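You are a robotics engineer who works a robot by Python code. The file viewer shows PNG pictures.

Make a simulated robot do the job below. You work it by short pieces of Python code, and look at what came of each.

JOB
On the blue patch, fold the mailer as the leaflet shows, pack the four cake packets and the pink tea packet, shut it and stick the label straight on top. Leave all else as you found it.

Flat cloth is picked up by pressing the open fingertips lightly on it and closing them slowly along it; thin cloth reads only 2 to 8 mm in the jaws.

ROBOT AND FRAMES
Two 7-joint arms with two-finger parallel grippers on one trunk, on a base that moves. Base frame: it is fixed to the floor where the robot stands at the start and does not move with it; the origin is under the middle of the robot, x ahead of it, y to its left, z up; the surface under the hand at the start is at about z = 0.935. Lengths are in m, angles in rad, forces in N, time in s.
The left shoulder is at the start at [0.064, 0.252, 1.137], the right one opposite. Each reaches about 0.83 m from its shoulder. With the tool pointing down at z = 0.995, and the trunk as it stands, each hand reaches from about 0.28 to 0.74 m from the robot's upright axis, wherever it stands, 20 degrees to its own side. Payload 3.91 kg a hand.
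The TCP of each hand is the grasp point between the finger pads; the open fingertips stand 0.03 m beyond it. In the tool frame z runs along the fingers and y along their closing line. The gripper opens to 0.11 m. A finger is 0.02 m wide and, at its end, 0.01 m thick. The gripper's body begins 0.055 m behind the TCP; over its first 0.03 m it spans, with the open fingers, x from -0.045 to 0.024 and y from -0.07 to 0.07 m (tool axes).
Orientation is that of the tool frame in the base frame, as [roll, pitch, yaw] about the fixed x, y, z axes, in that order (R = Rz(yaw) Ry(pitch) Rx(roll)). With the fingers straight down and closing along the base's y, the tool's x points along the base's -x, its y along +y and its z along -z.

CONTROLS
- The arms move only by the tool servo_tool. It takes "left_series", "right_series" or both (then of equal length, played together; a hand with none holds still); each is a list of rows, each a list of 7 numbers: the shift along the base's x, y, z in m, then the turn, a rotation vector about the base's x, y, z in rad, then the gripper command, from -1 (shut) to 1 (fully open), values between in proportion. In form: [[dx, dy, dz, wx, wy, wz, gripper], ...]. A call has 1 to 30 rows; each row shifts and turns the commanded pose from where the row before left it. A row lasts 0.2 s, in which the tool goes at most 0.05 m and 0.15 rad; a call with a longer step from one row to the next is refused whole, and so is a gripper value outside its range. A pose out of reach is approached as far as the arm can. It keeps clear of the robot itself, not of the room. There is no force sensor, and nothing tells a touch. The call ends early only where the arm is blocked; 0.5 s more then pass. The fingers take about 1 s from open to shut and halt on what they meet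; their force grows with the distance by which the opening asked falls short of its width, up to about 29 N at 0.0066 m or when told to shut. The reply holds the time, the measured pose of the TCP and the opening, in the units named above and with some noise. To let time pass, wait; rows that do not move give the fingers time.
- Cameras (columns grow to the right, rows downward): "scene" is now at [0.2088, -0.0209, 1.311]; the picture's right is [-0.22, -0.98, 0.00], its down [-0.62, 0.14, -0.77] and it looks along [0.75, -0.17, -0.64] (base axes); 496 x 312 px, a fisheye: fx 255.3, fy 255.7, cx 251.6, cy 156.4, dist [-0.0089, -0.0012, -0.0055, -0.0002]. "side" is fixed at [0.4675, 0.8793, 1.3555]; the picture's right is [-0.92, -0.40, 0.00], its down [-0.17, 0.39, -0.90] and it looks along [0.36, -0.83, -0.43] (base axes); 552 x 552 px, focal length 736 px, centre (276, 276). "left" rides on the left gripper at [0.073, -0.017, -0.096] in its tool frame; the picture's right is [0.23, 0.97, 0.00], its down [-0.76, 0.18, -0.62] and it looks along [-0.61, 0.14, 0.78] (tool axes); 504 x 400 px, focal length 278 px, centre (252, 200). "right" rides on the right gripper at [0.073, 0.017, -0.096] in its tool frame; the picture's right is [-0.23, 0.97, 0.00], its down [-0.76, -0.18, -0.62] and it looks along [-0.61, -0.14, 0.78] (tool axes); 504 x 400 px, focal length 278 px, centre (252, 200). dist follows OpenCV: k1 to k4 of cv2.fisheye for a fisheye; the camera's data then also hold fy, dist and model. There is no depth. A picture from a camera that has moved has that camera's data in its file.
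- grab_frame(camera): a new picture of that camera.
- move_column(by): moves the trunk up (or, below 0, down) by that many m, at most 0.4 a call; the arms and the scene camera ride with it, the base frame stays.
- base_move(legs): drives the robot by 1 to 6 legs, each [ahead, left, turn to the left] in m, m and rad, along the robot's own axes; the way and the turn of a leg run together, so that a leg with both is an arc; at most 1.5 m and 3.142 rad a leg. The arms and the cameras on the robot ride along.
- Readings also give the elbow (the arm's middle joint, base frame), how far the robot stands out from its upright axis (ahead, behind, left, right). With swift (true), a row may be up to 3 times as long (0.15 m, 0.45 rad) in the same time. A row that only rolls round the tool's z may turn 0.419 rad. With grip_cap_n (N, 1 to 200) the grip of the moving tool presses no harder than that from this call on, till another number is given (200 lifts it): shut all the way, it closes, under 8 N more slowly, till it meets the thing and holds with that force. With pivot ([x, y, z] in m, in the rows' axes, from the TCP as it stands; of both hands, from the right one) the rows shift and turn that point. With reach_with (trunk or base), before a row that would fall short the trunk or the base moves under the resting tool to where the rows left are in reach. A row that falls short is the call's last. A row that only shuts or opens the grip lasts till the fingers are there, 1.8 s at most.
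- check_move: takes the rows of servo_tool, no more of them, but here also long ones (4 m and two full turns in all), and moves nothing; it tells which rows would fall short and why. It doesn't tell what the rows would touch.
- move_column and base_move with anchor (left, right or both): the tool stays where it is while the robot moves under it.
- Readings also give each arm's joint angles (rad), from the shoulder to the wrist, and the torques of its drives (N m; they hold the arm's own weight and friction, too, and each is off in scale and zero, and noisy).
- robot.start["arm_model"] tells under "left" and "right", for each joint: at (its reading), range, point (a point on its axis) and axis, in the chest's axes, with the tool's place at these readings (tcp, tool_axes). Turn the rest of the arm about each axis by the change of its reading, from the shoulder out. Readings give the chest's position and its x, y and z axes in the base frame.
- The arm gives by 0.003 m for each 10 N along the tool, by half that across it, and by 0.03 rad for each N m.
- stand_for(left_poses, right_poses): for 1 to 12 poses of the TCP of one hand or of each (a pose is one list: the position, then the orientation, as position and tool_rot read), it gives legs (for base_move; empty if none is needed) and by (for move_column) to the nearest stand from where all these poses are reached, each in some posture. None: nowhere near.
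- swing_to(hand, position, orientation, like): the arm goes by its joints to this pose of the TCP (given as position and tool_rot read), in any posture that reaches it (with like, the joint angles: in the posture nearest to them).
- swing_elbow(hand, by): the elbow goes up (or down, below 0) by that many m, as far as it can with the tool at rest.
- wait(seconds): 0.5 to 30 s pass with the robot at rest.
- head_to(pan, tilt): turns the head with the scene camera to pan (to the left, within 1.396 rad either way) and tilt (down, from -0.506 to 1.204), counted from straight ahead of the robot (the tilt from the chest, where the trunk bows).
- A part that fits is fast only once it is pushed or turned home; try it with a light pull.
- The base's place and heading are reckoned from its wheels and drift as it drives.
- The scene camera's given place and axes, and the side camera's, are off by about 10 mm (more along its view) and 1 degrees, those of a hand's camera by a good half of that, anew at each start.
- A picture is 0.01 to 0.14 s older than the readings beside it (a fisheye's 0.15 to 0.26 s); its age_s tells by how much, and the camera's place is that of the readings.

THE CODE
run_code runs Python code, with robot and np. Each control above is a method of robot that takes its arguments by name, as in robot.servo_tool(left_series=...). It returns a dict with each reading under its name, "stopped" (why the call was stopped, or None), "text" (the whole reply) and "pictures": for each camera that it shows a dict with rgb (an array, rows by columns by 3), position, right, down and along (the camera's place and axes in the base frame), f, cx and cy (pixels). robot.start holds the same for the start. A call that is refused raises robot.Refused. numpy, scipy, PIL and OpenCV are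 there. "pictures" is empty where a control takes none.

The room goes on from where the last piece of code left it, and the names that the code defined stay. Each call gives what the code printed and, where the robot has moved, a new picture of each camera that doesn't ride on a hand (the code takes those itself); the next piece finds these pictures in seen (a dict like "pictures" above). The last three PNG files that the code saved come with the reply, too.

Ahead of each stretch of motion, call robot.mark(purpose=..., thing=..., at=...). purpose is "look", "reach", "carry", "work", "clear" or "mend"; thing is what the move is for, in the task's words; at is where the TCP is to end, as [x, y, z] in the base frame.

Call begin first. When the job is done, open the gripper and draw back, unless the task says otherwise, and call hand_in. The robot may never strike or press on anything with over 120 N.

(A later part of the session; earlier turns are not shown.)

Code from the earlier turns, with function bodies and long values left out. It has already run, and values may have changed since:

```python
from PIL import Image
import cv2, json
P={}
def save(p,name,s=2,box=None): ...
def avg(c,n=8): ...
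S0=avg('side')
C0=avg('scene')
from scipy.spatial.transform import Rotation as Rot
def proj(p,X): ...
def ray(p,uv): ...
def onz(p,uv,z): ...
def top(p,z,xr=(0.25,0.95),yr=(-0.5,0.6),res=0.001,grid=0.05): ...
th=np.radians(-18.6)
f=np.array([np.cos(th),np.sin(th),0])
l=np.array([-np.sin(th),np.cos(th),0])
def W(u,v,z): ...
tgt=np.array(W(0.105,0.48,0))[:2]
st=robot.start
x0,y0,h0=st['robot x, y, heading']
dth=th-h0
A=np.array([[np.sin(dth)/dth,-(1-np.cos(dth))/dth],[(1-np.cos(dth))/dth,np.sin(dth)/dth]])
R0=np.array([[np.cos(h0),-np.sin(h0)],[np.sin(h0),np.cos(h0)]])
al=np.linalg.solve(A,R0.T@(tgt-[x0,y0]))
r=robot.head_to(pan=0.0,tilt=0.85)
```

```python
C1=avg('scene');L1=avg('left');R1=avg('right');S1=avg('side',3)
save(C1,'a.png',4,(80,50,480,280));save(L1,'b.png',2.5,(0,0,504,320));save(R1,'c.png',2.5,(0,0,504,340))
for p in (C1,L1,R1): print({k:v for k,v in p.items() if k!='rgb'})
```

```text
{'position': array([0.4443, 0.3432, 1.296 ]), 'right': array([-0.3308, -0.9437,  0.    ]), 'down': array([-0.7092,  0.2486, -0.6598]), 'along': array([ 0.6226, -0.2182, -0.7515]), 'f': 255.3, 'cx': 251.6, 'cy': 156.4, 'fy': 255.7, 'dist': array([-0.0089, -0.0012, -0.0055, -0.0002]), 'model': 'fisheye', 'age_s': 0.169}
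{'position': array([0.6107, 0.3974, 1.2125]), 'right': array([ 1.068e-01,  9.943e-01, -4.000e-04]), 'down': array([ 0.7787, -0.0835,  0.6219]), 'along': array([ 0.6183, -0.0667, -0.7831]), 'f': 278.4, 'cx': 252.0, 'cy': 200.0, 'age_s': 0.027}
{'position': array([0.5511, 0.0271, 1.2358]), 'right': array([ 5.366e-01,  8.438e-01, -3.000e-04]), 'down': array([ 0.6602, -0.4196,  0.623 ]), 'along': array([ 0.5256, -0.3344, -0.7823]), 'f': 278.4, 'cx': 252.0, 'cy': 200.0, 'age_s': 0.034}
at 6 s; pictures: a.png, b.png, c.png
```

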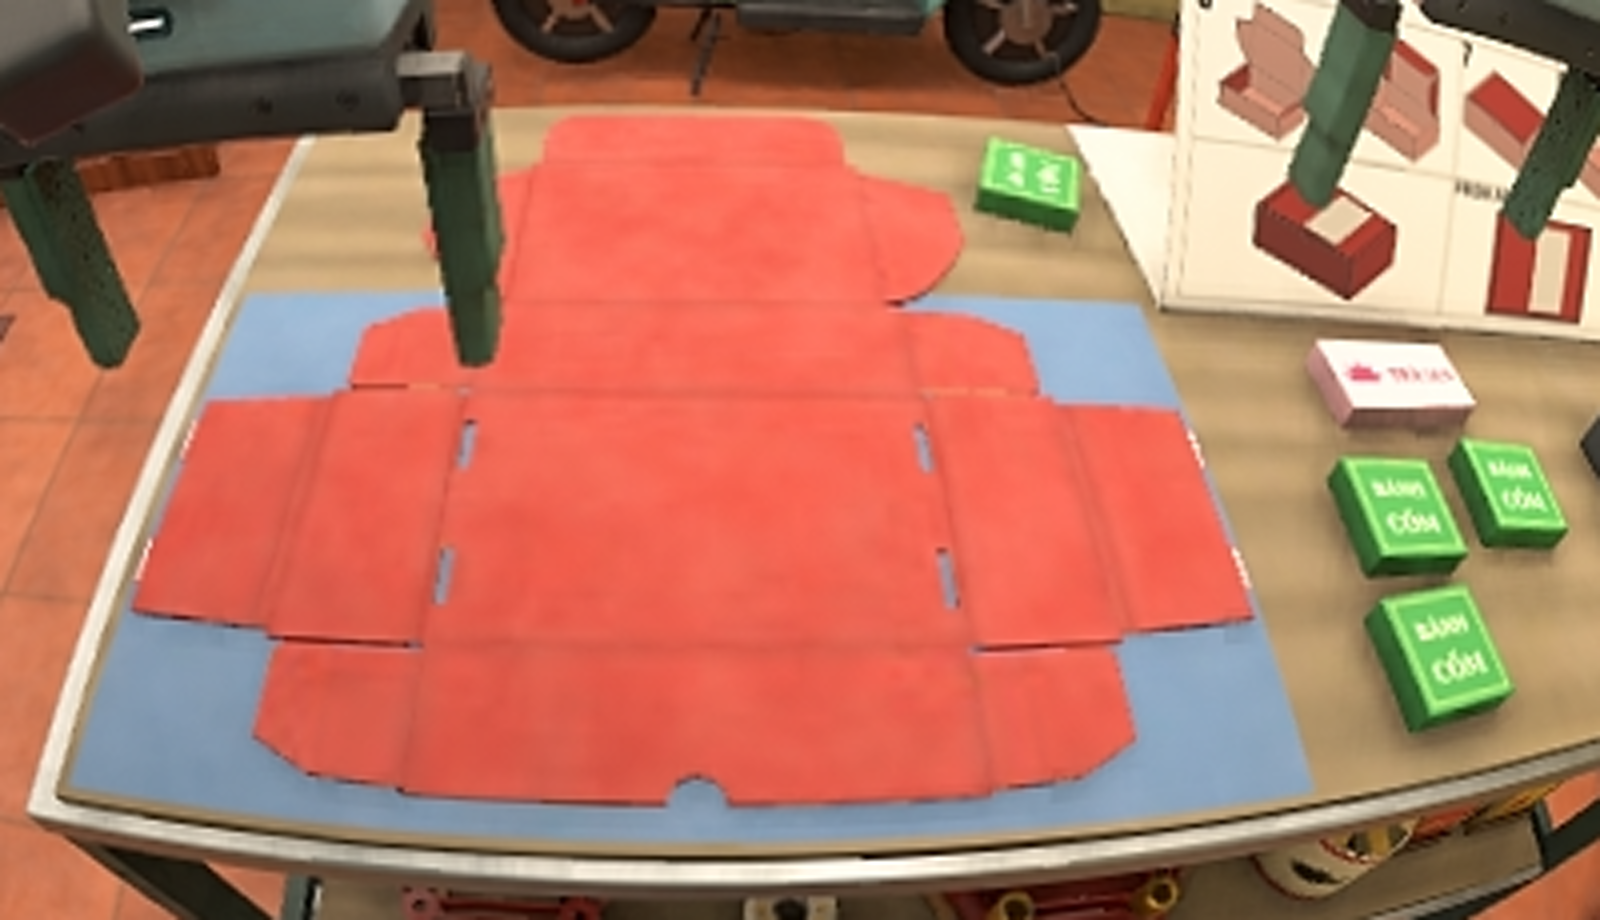

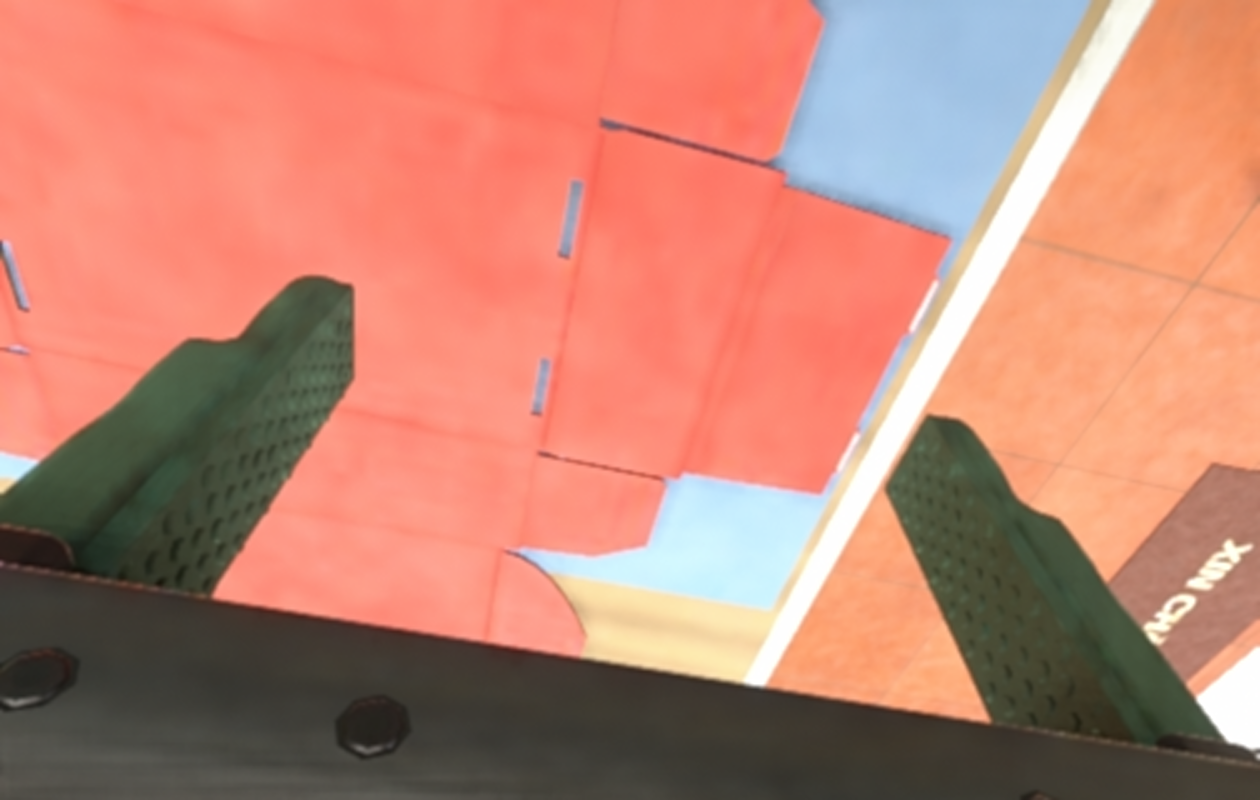

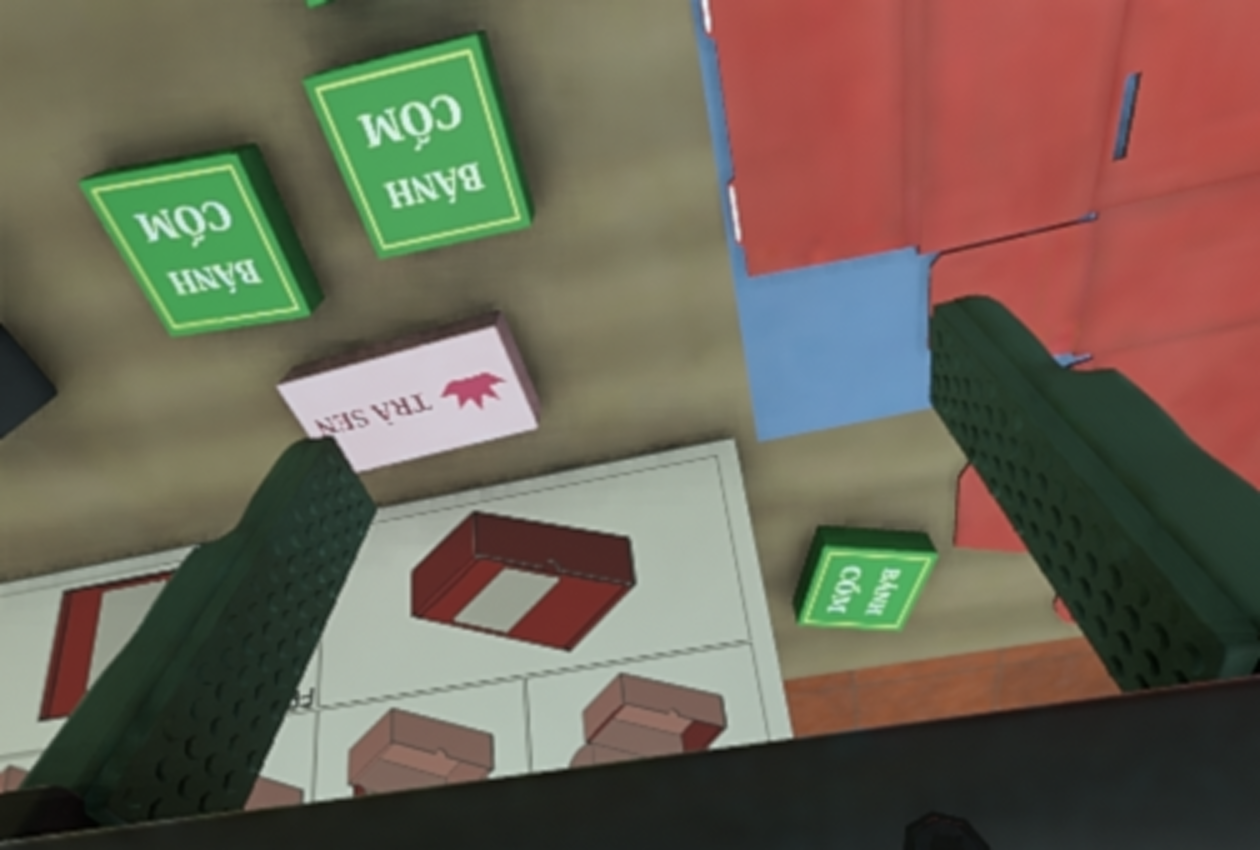

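```python
TH=-0.3365
O=np.array([0.2534,0.4087,0.0])
RW=Rot.from_rotvec([0,0,TH]).as_matrix()   # work -> base
def w2b(p): return np.asarray(p,float)@RW.T+O
def b2w(p): return (np.asarray(p,float)-O)@RW
def camw(p):
    q=dict(p);q['position']=b2w(p['position'])
    for k in('right','down','along'): q[k]=np.asarray(p[k])@RW
    return q
for n,p in (('a',C1),('b',L1),('c',R1)):
    Image.fromarray(top(camw(p),0.938,xr=(0.28,0.85),yr=(-0.5,0.32),res=0.0006)).save(n+'.png')
```

```text
at 6 s; pictures: a.png, b.png, c.png
```

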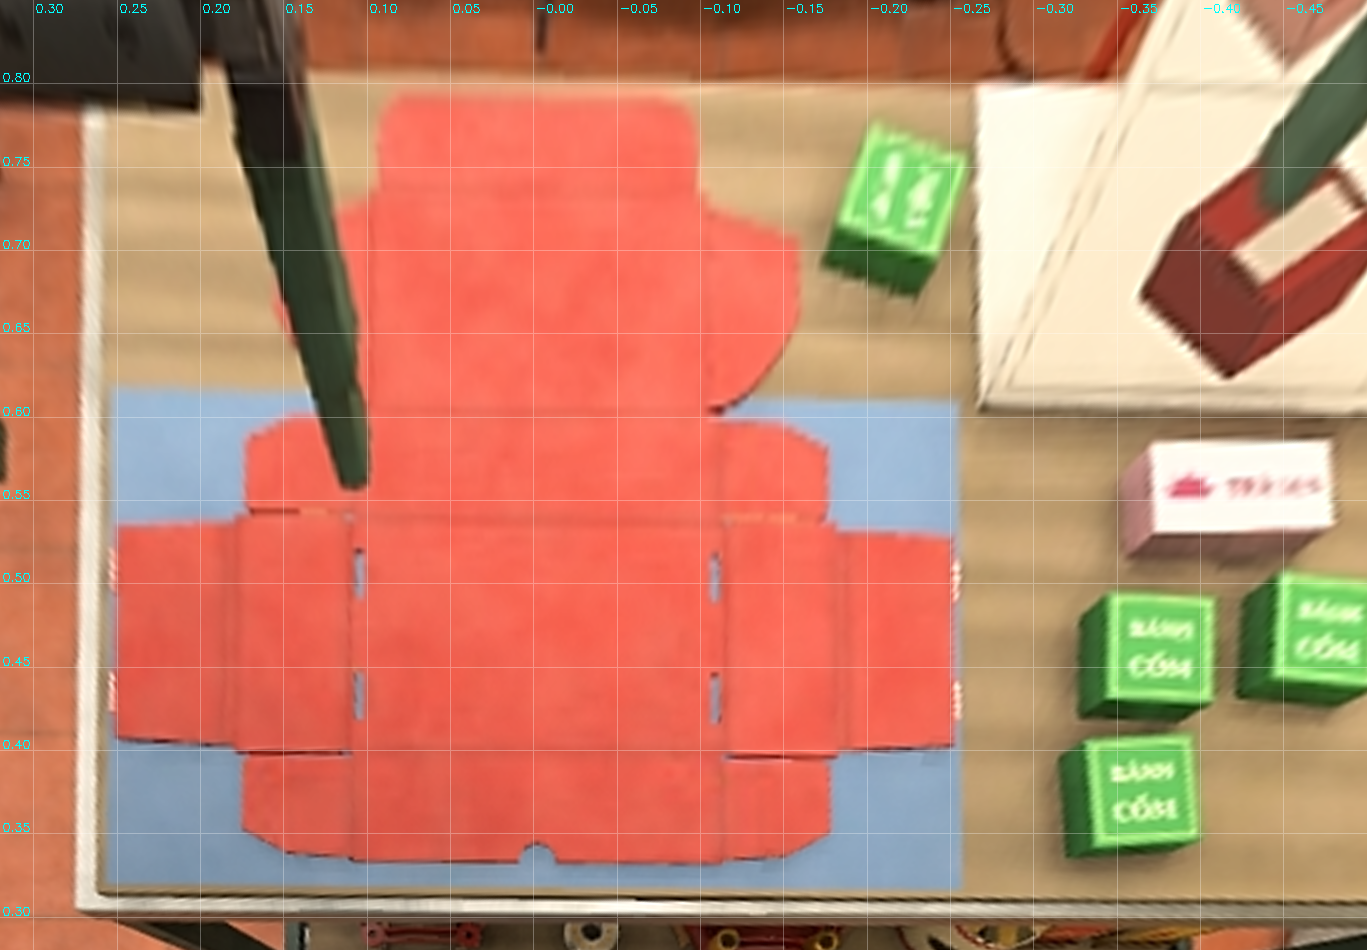

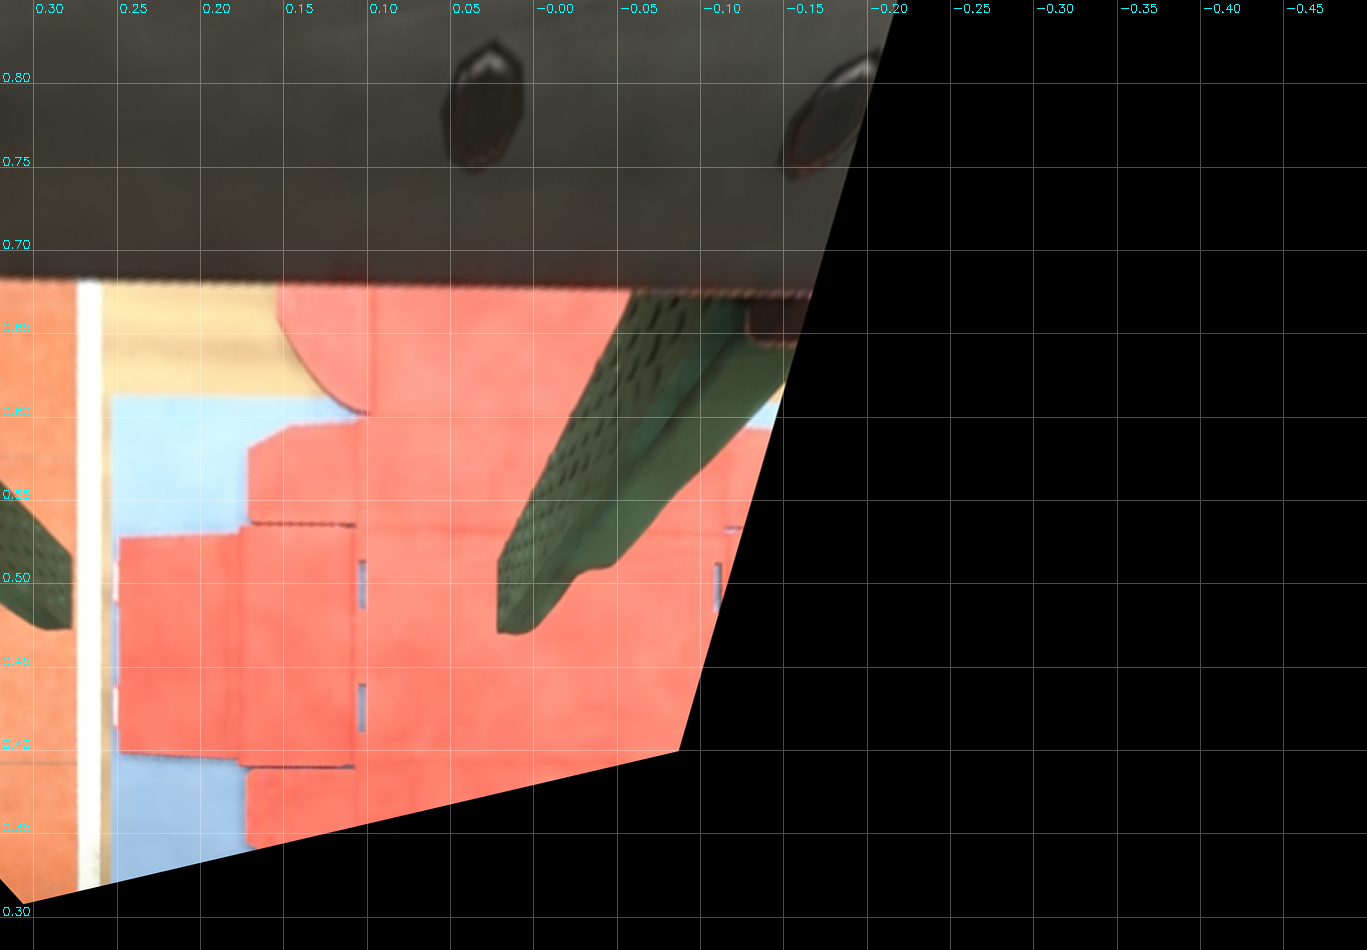

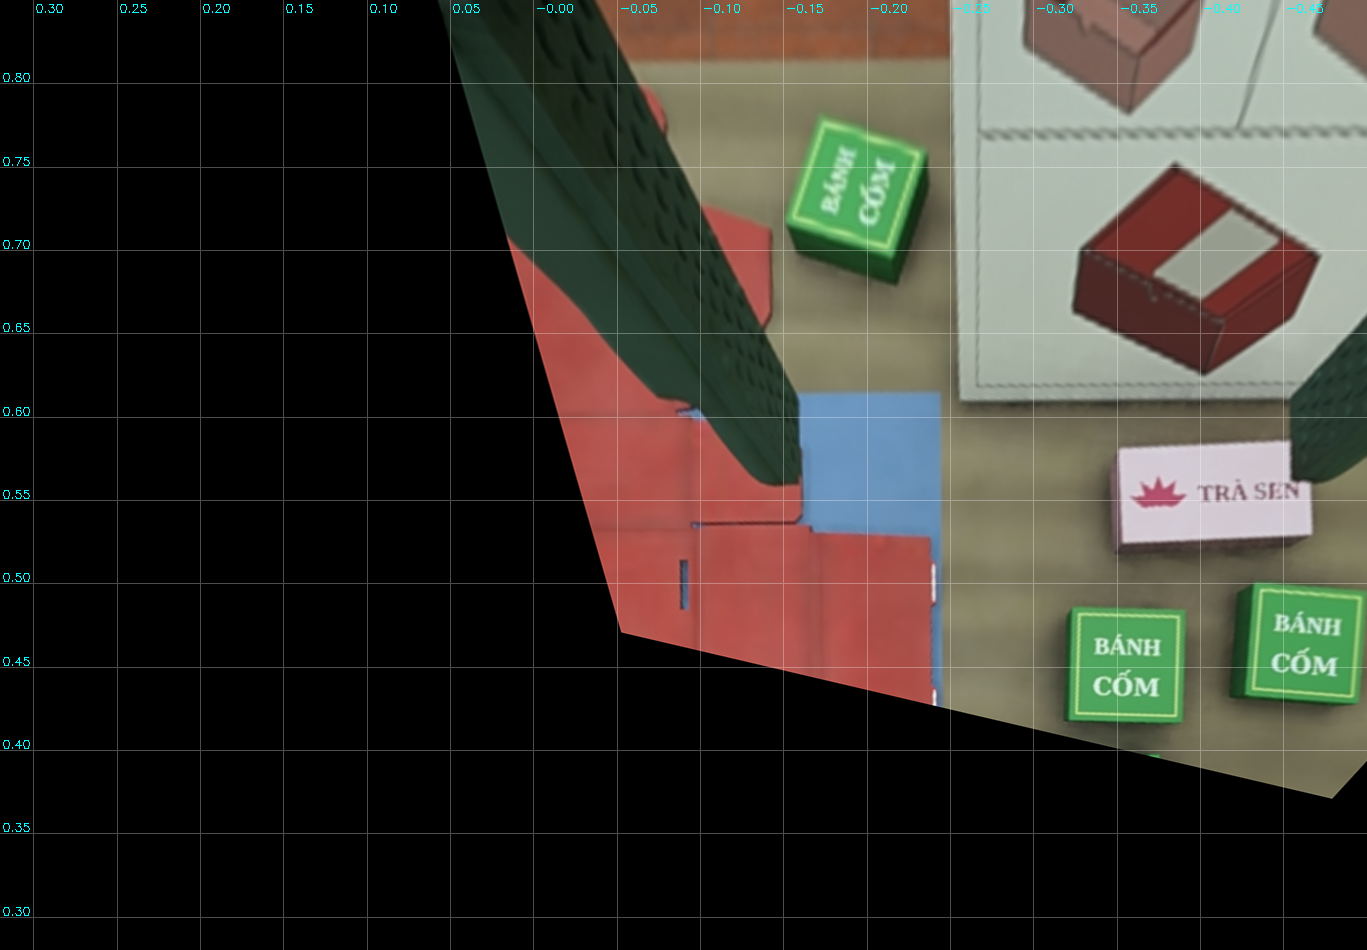

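```python
last=r
def pose(h,r=None):
    r=r or last
    return b2w(r[h+'_position']), RW.T@Rot.from_euler('xyz',r[h+'_tool_rot']).as_matrix()
def crop(p,box,s,pts=None,ticks=10):
    im=cv2.resize(np.ascontiguousarray(p['rgb'][box[1]:box[3],box[0]:box[2]]),None,fx=s,fy=s,interpolation=cv2.INTER_CUBIC)
    im=(255*(im/255.)**0.7).astype(np.uint8)
    if ticks:
        for x in range(-(-box[0]//ticks)*ticks,box[2],ticks):
            c=int((x-box[0]+.5)*s);cv2.line(im,(c,0),(c,6),(0,255,255),1);cv2.putText(im,str(x),(c-10,17),0,0.35,(0,255,255),1)
        for y in range(-(-box[1]//ticks)*ticks,box[3],ticks):
            c=int((y-box[1]+.5)*s);cv2.line(im,(0,c),(6,c),(0,255,255),1);cv2.putText(im,str(y),(8,c+4),0,0.35,(0,255,255),1)
    if pts is not None:
        for u,v in pts:
            if np.isfinite(u): cv2.circle(im,(int((u-box[0]+.5)*s),int((v-box[1]+.5)*s)),2,(255,255,0),-1)
    return im
def tippts(h,r=None,g=None):
    p,R=pose(h,r);g=(r or last)[h+'_finger_gap']/2
    return np.array([p+R@[sx*0.01,sy*g,0.03] for sy in(-1,1) for sx in (1,-1)])
tl=tippts('left');tr=tippts('right')
ims=[crop(L1,(90,100,160,170),7,proj(camw(L1),tl)),crop(L1,(345,150,415,220),7,proj(camw(L1),tl)),crop(R1,(95,160,165,230),7,proj(camw(R1),tr)),crop(R1,(355,105,425,175),7,proj(camw(R1),tr))]
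Image.fromarray(np.vstack([np.hstack(ims[:2]),np.hstack(ims[2:])])).save('a.png')
al_=np.vstack([tl,tr]);print(proj(camw(C1),al_),proj(camw(S1),al_))
ims=[crop(C1,(80,105,130,155),10,proj(camw(C1),al_)),crop(C1,(175,105,225,155),10,proj(camw(C1),al_)),crop(C1,(385,65,435,115),10,proj(camw(C1),al_)),crop(C1,(440,70,490,120),10,proj(camw(C1),al_))]
Image.fromarray(np.vstack([np.hstack(ims[:2]),np.hstack(ims[2:])])).save('b.png')
Image.fromarray(crop(S1,(400,50,510,180),8,proj(camw(S1),al_))).save('c.png')
```

```text
[[192.51583274 145.60200706]
 [195.08374902 133.73627142]
 [111.76136302 146.69038425]
 [116.91128338 135.71858708]
 [456.05626592 109.56162677]
 [450.29717246 101.94602251]
 [407.07201431 103.4495827 ]
 [401.58245788  95.28298944]] [[321.36260288 276.58699286]
 [303.63724974 269.97981617]
 [229.20342796 322.45874455]
 [211.18712189 314.01743176]
 [486.87347291 143.22575318]
 [472.61236766 140.39345034]
 [440.68057962 161.82217383]
 [425.8723472  158.48856426]]
at 6 s; pictures: a.png, b.png, c.png
```

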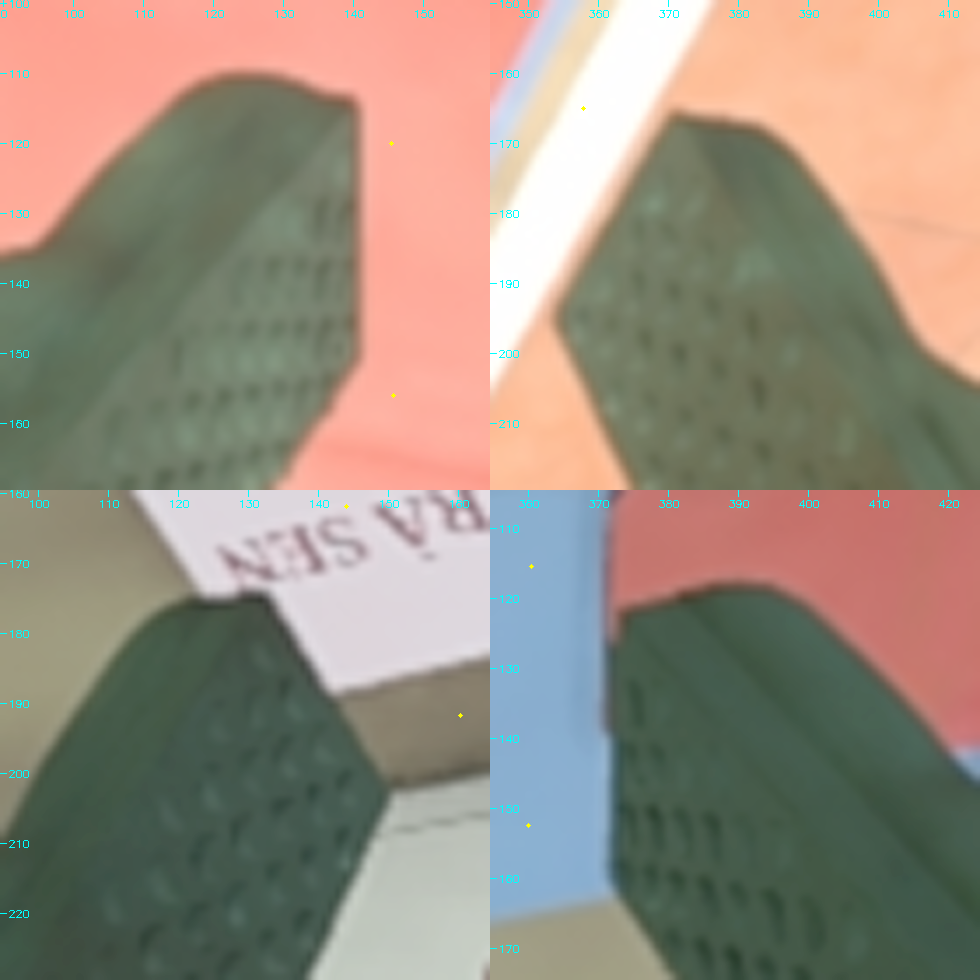

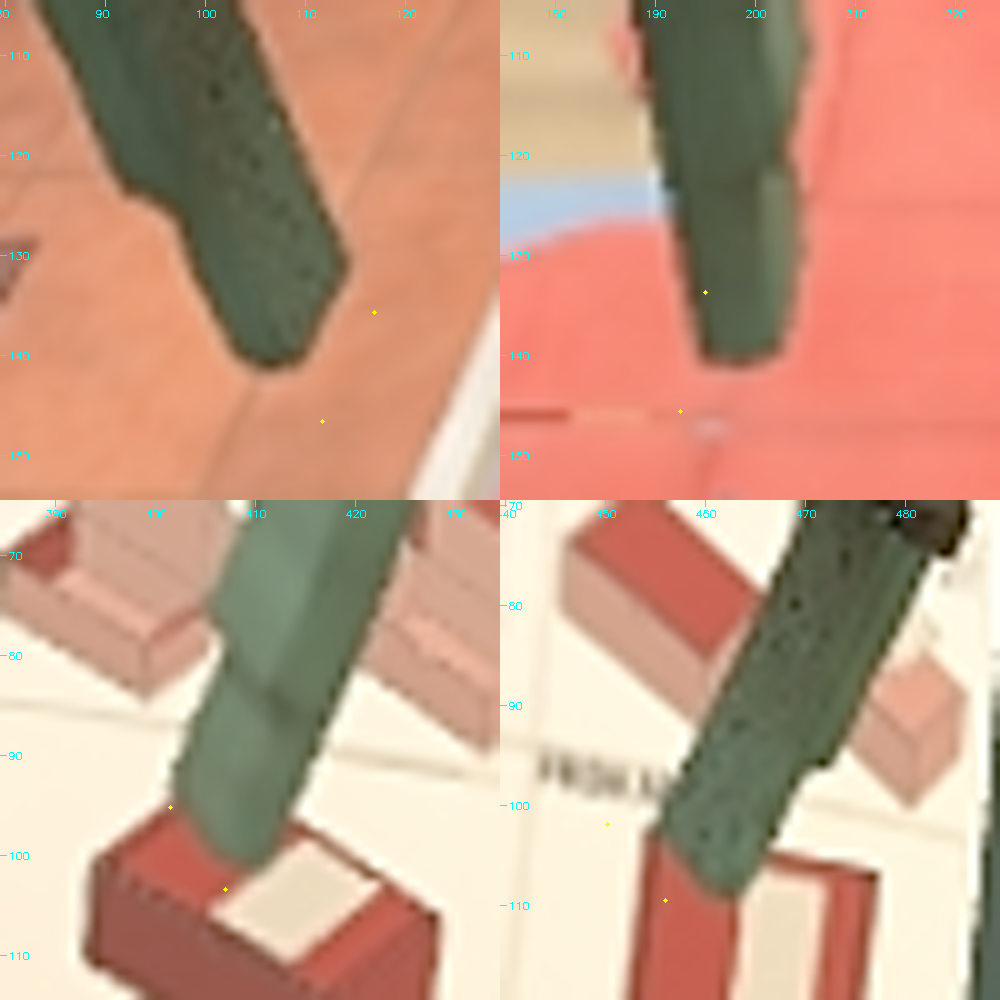

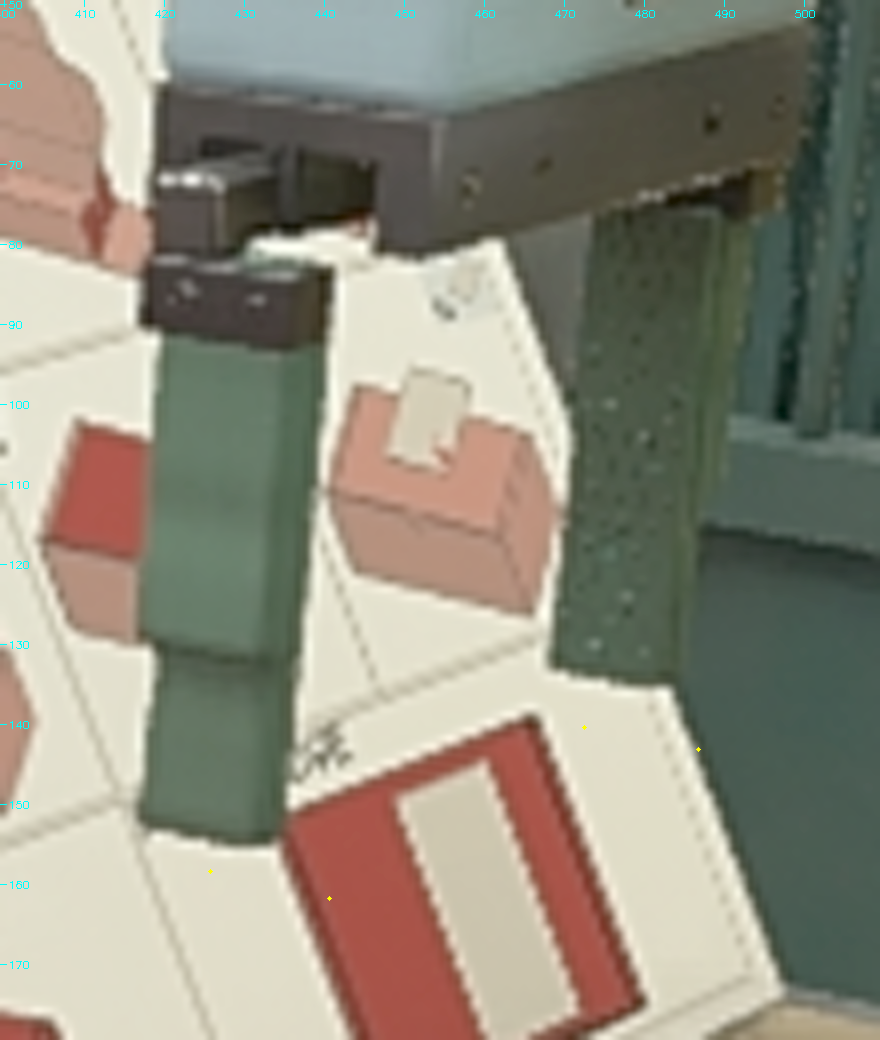

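```python
from scipy.optimize import least_squares
from scipy.ndimage import map_coordinates
def corr(p,e):
    # e: 6 errors in the camera's own axes
    q=dict(p);M=np.stack([p['right'],p['down'],p['along']],1)
    U,_,Vt=np.linalg.svd(M);M=U@Vt
    q['position']=p['position']+M@e[:3];M=M@Rot.from_rotvec(e[3:]).as_matrix()
    q['right'],q['down'],q['along']=M.T
    return q
def drift(p,d):
    q=dict(p);Rz=Rot.from_rotvec([0,0,d[2]]).as_matrix()
    q['position']=Rz@p['position']+[d[0],d[1],0]
    for k in('right','down','along'): q[k]=Rz@p[k]
    return q
G0=dict(cx=0.466,cy=0.002,yaw=0,zt=0.935,t=0.003,a=0.069,b=0.110,hf=0.067,
 ex1=0.064,ex2=0.061,ey2=0.040,ex3=0.048,ey3=0.066,so=0.068,sx=0.070,ix0=0.066,ix1=0.063,si=0.141,
 lidc=0.135,lidw=0.101,dw=0.157,dx1=0.195,dx2=0.240,dx3=0.256,tk=0.323,tw=0.095,
 sl0=0.022,sl1=0.049,sy0=0.103,sy1=0.108,
 hF=0,hFL=0,hFR=0,hL0=0,hL1=0,hR0=0,hR1=0,hB=0,hBL=0,hBR=0,hLid=0,hT=0,hDL=0,hDR=0,
 px0=0.314,px1=0.612,py0=-0.249,py1=0.254,pyaw=0,tipz=0.03,tipg=0.055,tipw=0.01)
def segs(g):
    S=[]
    def B(x,y,h): 
        c,s=np.cos(g['yaw']),np.sin(g['yaw'])
        return np.array([g['cx']+c*x-s*y,g['cy']+s*x+c*y,g['zt']+g['t']+h])
    def add(p,q,sg,kind='r'):   # red on the left of p->q when sg>0
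        S.append((p,q,kind) if sg>0 else (q,p,kind))
    a,b=g['a'],g['b']
    for s,n in((1,'L'),(-1,'R')):
        add(B(-a-g['hf'],s*b,g['hF']),B(-a-g['hf'],s*0.014,g['hF']),s)
        for fx,nn in((-1,'F'),(1,'B')):
            hw=g['h'+nn];he=g['h'+nn+n]
            E=lambda x,y:B(fx*(a+x),s*(b+y),hw*x/g['hf']+he*y/g['ey3'])
            pts=[E(g['ex1'],0.002),E(g['ex2'],g['ey2']),E(g['ex3'],g['ey3']),E(0.007,g['ey3'])]
            for i in range(3): add(pts[i],pts[i+1],s*fx)
            h0=g['h'+n+'0'];h1=g['h'+n+'1']
            add(B(fx*g['ix0'],s*(b+g['so']+0.004),h0),B(fx*g['ix1'],s*(b+g['si']),h1),-s*fx)
            x0,x1=fx*g['sl0'],fx*g['sl1']
            add(B(x0,s*g['sy0'],0),B(x1,s*g['sy0'],0),-s*fx,'s');add(B(x0,s*g['sy1'],0),B(x1,s*g['sy1'],0),s*fx,'s')
        add(B(0.02,s*(b+g['si']),g['h'+n+'1']),B(-0.02,s*(b+g['si']),g['h'+n+'1']),s,'s')
        hl=lambda x:g['hB']+(g['hLid']-g['hB'])*(x-g['lidc'])/0.133
        add(B(g['dx2'],s*g['dw'],hl(g['dx2'])+g['hD'+n]),B(g['dx1'],s*g['dw'],hl(g['dx1'])+g['hD'+n]),s)
        add(B(g['dx3'],s*g['lidw'],hl(g['dx3'])),B(g['dx2'],s*g['dw'],hl(g['dx2'])+g['hD'+n]),s)
        add(B(g['tk']-0.018,s*g['tw'],g['hT']*.7+g['hLid']*.3),B(g['tk']-0.052,s*(g['tw']+0.001),g['hLid']),s)
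    add(B(g['tk'],-0.075,g['hT']),B(g['tk'],0.075,g['hT']),1)
    c,s=np.cos(g['pyaw']),np.sin(g['pyaw'])
    Pp=lambda x,y:np.array([0.463+c*(x-0.463)-s*y,s*(x-0.463)+c*y,g['zt']])
    x0,x1,y0,y1=g['px0'],g['px1'],g['py0'],g['py1']
    for p,q in [((x0,y1),(x0,y0)),((x0,y0),(0.395,y0)),((0.54,y0),(x1,y0)),((x1,y0),(x1,-0.135)),((x1,0.14),(x1,y1)),((x1,y1),(0.54,y1)),((0.395,y1),(x0,y1))]:
        S.append((Pp(*p),Pp(*q),'b'))
    return S
raw={'C1':camw(C1),'L1':camw(L1),'R1':camw(R1),'S0':camw(S0),'C0':camw(C0),'L0':camw(P['left']),'S1':camw(S1)}
def cams(E):
    return {'C1':corr(raw['C1'],E['c']),'L1':corr(raw['L1'],E['l']),'R1':corr(raw['R1'],E['r']),
     'S0':drift(corr(raw['S0'],E['s']),E['d']),'S1':drift(corr(raw['S1'],E['s']),E['d']),'C0':drift(corr(raw['C0'],E['c']),E['d']),'L0':drift(corr(raw['L0'],E['l']),E['d'])}
# first: hand-picked corners
man={'C1':[((0,1),(105.3+0,0))]}
def px(X,Y,ox,oy,s): return ((X+.5)/s-.5+ox,(Y+.5)/s-.5+oy)
def named(g):
    c,s=np.cos(g['yaw']),np.sin(g['yaw'])
    B=lambda x,y,h=0:np.array([g['cx']+c*x-s*y,g['cy']+s*x+c*y,g['zt']+g['t']+h])
    N={}
    for sg,n in((1,'L'),(-1,'R')):
        for fx,nn in((-1,'F'),(1,'B')):
            N['slot'+nn+n]=B(fx*(g['sl0']+g['sl1'])/2,sg*(g['sy0']+g['sy1'])/2)
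            N['in'+nn+n]=B(fx*g['ix1'],sg*(g['b']+g['si']),g['h'+n+'1'])
    N['pBR']=np.array([g['px1'],g['py0'],g['zt']]);N['pFR']=np.array([g['px0'],g['py0'],g['zt']]);N['pBL']=np.array([g['px1'],g['py1'],g['zt']])
    return N
man={'C1':{k:px(*v,80,50,4) for k,v in dict(slotBL=(467,444),slotFL=(443,577),slotBR=(923,447),slotFR=(948,578),inFL=(133,609),inBL=(207,402),inFR=(1252,618),inBR=(1178,410),pBR=(1142,305),pFR=(1313,791),pBL=(247,294)).items()},
 'L1':{k:px(*v,0,0,2.5) for k,v in dict(slotFL=(571,218),slotBL=(541,386),slotBR=(15,275),inFL=(951,238),inBL=(824,492),pBL=(772,608)).items()},
 'R1':{k:px(*v,0,0,2.5) for k,v in dict(slotBR=(1127,115),inBR=(748,276),pBR=(758,441)).items()},
 'S0':{k:px(*v,50,230,2.6) for k,v in dict(slotBL=(454,385),slotFL=(591,457),slotBR=(776,199),slotFR=(906,249),inBL=(117,527),inFL=(352,689),inBR=(897,90),inFR=(1113,160),pBR=(774,49)).items()},
 'L0':{k:px(*v,120,120,6) for k,v in dict(slotFR=(826,761),inFR=(303,428),pFR=(456,68)).items()},
 'C0':{k:px(*v,0,0,3) for k,v in dict(inFR=(527,582),inBR=(577,466),pBR=(611,408),pFR=(493,689)).items()}}
tipobs=[('L1','left',1,-1,(140.5,114)),('L1','left',-1,-1,(141,151)),('L1','left',1,1,(370.7,165.5)),('L1','left',-1,1,(353.7,195)),
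('R1','right',1,-1,(132.5,174.3)),('R1','right',-1,-1,(150.5,203.3)),('R1','right',1,1,(372.8,121.8)),('R1','right',-1,1,(371.7,161.5)),
('C1','left',1,-1,(194.3,140.6)),('C1','left',1,1,(109.5,140.6)),('C1','left',-1,1,(114.5,131.5)),('C1','right',1,-1,(462.2,109.6)),('C1','right',-1,-1,(455.5,102.3)),
('S1','right',-1,-1,(468.3,133)),('S1','right',1,-1,(483,135.3))]
pose1={h:pose(h) for h in('left','right')}
keys=list(G0)
sig={k:0.004 for k in keys};sig.update(cx=.05,cy=.05,yaw=.05,pyaw=.05,zt=0.003,t=0.001,tipz=0.002,tipg=0.002,tipw=0.001,px0=.02,px1=.02,py0=.02,py1=.02)
for k in keys:
    if k[0]=='h' and k!='hf': sig[k]=0.008
sg_=np.array([sig[k] for k in keys]);g0=np.array([G0[k] for k in keys])
es=np.r_[[.007,.007,.014,.015,.015,.015]*2,[.004,.004,.009,.009,.009,.009]*2,[.015,.015,.02]]
def unpack(x):
    g=dict(zip(keys,g0+x[:len(keys)]*sg_));e=x[len(keys):]*es
    return g,dict(c=e[:6],s=e[6:12],l=e[12:18],r=e[18:24],d=e[24:])
EO=[]
def res(x):
    g,E=unpack(x);K=cams(E);N=named(g);out=[x]
    for c,d in man.items():
        for k,uv in d.items(): out.append((proj(K[c],N[k])-uv)/0.6)
    for c,h,sx,sy,uv in tipobs:
        p,R=pose1[h];out.append((proj(K[c],p+R@[sx*g['tipw'],sy*g['tipg'],g['tipz']])-uv)/0.8)
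    if EO:
        S=segs(g);A_=np.array([s[0] for s in S]);B_=np.array([s[1] for s in S])
        for c,(i,t,uv,n) in EO[0].items():
            X=A_[i]+(B_[i]-A_[i])*t[:,None]
            out.append(((proj(K[c],X)-uv)*n).sum(1)/0.6)
    return np.concatenate(out)
sol=least_squares(res,np.zeros(len(keys)+27),loss='soft_l1')
g,E=unpack(sol.x);print(sol.cost,{k:round(v,4) for k,v in g.items()});print({k:np.round(v,4) for k,v in E.items()})
```

```text
21.3886242740408 {'cx': np.float64(0.4617), 'cy': np.float64(-0.0006), 'yaw': np.float64(0.0044), 'zt': np.float64(0.9418), 't': np.float64(0.0034), 'a': np.float64(0.069), 'b': np.float64(0.1048), 'hf': np.float64(0.067), 'ex1': np.float64(0.064), 'ex2': np.float64(0.061), 'ey2': np.float64(0.04), 'ex3': np.float64(0.048), 'ey3': np.float64(0.066), 'so': np.float64(0.068), 'sx': np.float64(0.07), 'ix0': np.float64(0.066), 'ix1': np.float64(0.0604), 'si': np.float64(0.1358), 'lidc': np.float64(0.135), 'lidw': np.float64(0.101), 'dw': np.float64(0.157), 'dx1': np.float64(0.195), 'dx2': np.float64(0.24), 'dx3': np.float64(0.256), 'tk': np.float64(0.323), 'tw': np.float64(0.095), 'sl0': np.float64(0.0216), 'sl1': np.float64(0.0486), 'sy0': np.float64(0.0999), 'sy1': np.float64(0.1049), 'hF': np.float64(0.0), 'hFL': np.float64(-0.0), 'hFR': np.float64(-0.0), 'hL0': np.float64(0.0), 'hL1': np.float64(-0.0004), 'hR0': np.float64(-0.0), 'hR1': np.float64(-0.0004), 'hB': np.float64(-0.0), 'hBL': np.float64(-0.0), 'hBR': np.float64(-0.0), 'hLid': np.float64(-0.0), 'hT': np.float64(-0.0), 'hDL': np.float64(0.0), 'hDR': np.float64(-0.0), 'px0': np.float64(0.3195), 'px1': np.float64(0.6063), 'py0': np.float64(-0.2472), 'py1': np.float64(0.2475), 'pyaw': np.float64(-0.0), 'tipz': np.float64(0.0288), 'tipg': np.float64(0.0564), 'tipw': np.float64(0.0096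)}
{'c': array([-0.003 ,  0.0048,  0.0085,  0.0068,  0.0013, -0.0127]), 's': array([-0.0017,  0.0102, -0.0167, -0.0027, -0.004 , -0.0001]), 'l': array([-0.0017,  0.0011,  0.0072,  0.0029, -0.002 , -0.0088]), 'r': array([ 0.002 , -0.0065,  0.0102, -0.0049, -0.0121,  0.005 ]), 'd': array([ 0.0009, -0.003 , -0.0135])}
at 6 s; pictures: none, as the robot has not moved
```

```python
pics={'C1':C1,'L1':L1,'R1':R1,'S0':S0,'C0':C0,'L0':P['left']}
def find_edges(g,E,rad=3.0):
    K=cams(E);S=segs(g);out={}
    for c,p in pics.items():
        im=p['rgb'].astype(float);H_,W_=im.shape[:2];rec=[]
        for i,(A_,B_,kind) in enumerate(S):
            ua,ub=proj(K[c],A_),proj(K[c],B_)
            if not np.isfinite(ua+ub).all(): continue
            n=int(min(14,max(2,np.linalg.norm(ub-ua)/4)))
            for t in np.linspace(0.15,0.85,n):
                X=A_+(B_-A_)*t;u=proj(K[c],X);d=proj(K[c],X+(B_-A_)*0.01)-u;d/=np.linalg.norm(d);nn=np.array([d[1],-d[0]])
                if not(6<u[0]<W_-6 and 6<u[1]<H_-6): continue
                if kind=='s': continue
                ss=np.arange(-rad-1.5,rad+1.51,0.25)
                prof=np.mean([np.stack([map_coordinates(im[...,k],[u[1]+ss*nn[1]+o*d[1],u[0]+ss*nn[0]+o*d[0]],order=1) for k in range(3)],1) for o in(-1,0,1)],0)
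                isred=lambda q:q[0]>1.4*q[1] and q[0]>140 and q[0]>1.4*q[2]
                isblue=lambda q:q[2]>q[0]*1.1 and q[2]>110
                iswood=lambda q:q[0]>q[2]*1.15 and q[0]<1.3*q[1] and q[0]>95
                a_,b_=prof[0],prof[-1]
                if kind=='r':
                    if isred(b_) and not isred(a_): prof=prof[::-1];ss=ss[::-1];a_,b_=b_,a_
                    if not(isred(a_) and (isblue(b_) or iswood(b_))): continue
                    fch=prof[:,0]-prof[:,1]
                else:
                    if isblue(b_): prof=prof[::-1];ss=ss[::-1];a_,b_=b_,a_
                    if not(isblue(a_) and iswood(b_)): continue
                    fch=prof[:,2]-prof[:,0]
                mid=(fch[:3].mean()+fch[-3:].mean())/2
                j=np.argmax(fch<mid)
                if j==0: continue
                s_=ss[j-1]+(ss[j]-ss[j-1])*(fch[j-1]-mid)/(fch[j-1]-fch[j])
                rec.append((i,t,u+s_*nn,nn))
        if rec: out[c]=tuple(np.array([r_[k] for r_ in rec]) for k in range(4))
    return out
sg_[keys.index('zt')]=0.01
for k in keys:
    if k in('a','b','hf','si','tk','dx1','dx2','dx3','dw'): sg_[keys.index(k)]=0.008
x=sol.x.copy();x[:len(keys)]=(np.array([g[k] for k in keys])-g0)/sg_
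for it in range(4):
    g,E=unpack(x);EO[:]=[find_edges(g,E,5 if it<2 else 2.5)]
    sol=least_squares(res,x,loss='soft_l1');x=sol.x
    print(sol.cost,{c:len(v[0]) for c,v in EO[0].items()})
g,E=unpack(x);cov=np.linalg.inv(sol.jac.T@sol.jac);sd=np.sqrt(np.diag(cov))[:len(keys)]*sg_
print(', '.join('%s %.1f±%.1f'%(k,g[k]*1e3,s*1e3) for k,s in zip(keys,sd)));print({k:np.round(v,4) for k,v in E.items()})
K=cams(E)
def overlay(p,lines,box,s,col=(255,255,0)):
    im=cv2.resize(np.ascontiguousarray(p['rgb'][box[1]:box[3],box[0]:box[2]]),None,fx=s,fy=s,interpolation=cv2.INTER_CUBIC)
    for L in lines:
        A_,B_=np.asarray(L[0]),np.asarray(L[1])
        uv=proj(p,A_+(B_-A_)*np.linspace(0,1,8)[:,None])
        if np.isfinite(uv).all() and np.abs(uv).max()<3000:
            cv2.polylines(im,[np.round(((uv-box[:2]+.5)*s-.5)*16).astype(np.int32)],False,col,1,cv2.LINE_AA,4)
    return im
Image.fromarray(overlay(K['C1'],segs(g),(90,65,420,270),4.5)).save('a.png');Image.fromarray(overlay(K['S0'],segs(g),(30,235,552,530),3)).save('b.png')
```

```text
58.96240858248232 {'C1': 165, 'L1': 68, 'R1': 51, 'S0': 234, 'C0': 51, 'L0': 62}
53.37614218878716 {'C1': 155, 'L1': 87, 'R1': 52, 'S0': 245, 'C0': 57, 'L0': 67}
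53.69599563871259 {'C1': 167, 'L1': 99, 'R1': 54, 'S0': 273, 'C0': 65, 'L0': 68}
52.97229923670715 {'C1': 162, 'L1': 98, 'R1': 53, 'S0': 273, 'C0': 67, 'L0': 68}
cx 462.0±0.8, cy -1.1±0.4, yaw 2.0±1.1, zt 951.1±2.7, t 2.7±0.3, a 64.7±2.2, b 102.9±2.7, hf 65.7±2.2, ex1 63.9±2.2, ex2 61.0±2.2, ey2 40.2±2.7, ex3 47.4±2.2, ey3 65.5±2.7, so 67.9±4.0, sx 70.0±4.0, ix0 64.8±0.4, ix1 61.2±0.3, si 136.9±2.7, lidc 135.0±4.0, lidw 100.8±4.0, dw 151.8±0.6, dx1 195.0±8.0, dx2 235.4±1.2, dx3 253.7±2.0, tk 322.5±8.0, tw 92.1±0.5, sl0 21.7±2.9, sl1 48.7±2.9, sy0 99.6±4.2, sy1 104.6±4.2, hF 0.2±0.6, hFL -0.2±0.5, hFR -0.3±0.5, hL0 0.2±0.5, hL1 0.1±0.5, hR0 -0.2±0.5, hR1 -0.2±0.5, hB 0.4±0.6, hBL -0.2±0.4, hBR -0.3±0.5, hLid -0.3±0.8, hT 0.3±1.3, hDL -0.0±0.7, hDR 0.0±0.6, px0 318.9±0.6, px1 606.1±1.2, py0 -247.0±0.9, py1 244.8±0.7, pyaw 1.9±1.1, tipz 21.0±2.6, tipg 56.1±0.4, tipw 9.6±0.2
{'c': array([-0.0045,  0.0015,  0.0027,  0.0126,  0.0061, -0.0112]), 's': array([-0.0016, -0.0017, -0.0191, -0.0063, -0.0024,  0.0036]), 'l': array([-0.0013,  0.006 ,  0.0016,  0.0037, -0.0044, -0.0099]), 'r': array([ 0.0014, -0.0019,  0.0047, -0.0068, -0.0079,  0.0041]), 'd': array([ 0.0006, -0.0036, -0.0094])}
at 6 s; pictures: a.png, b.png
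```

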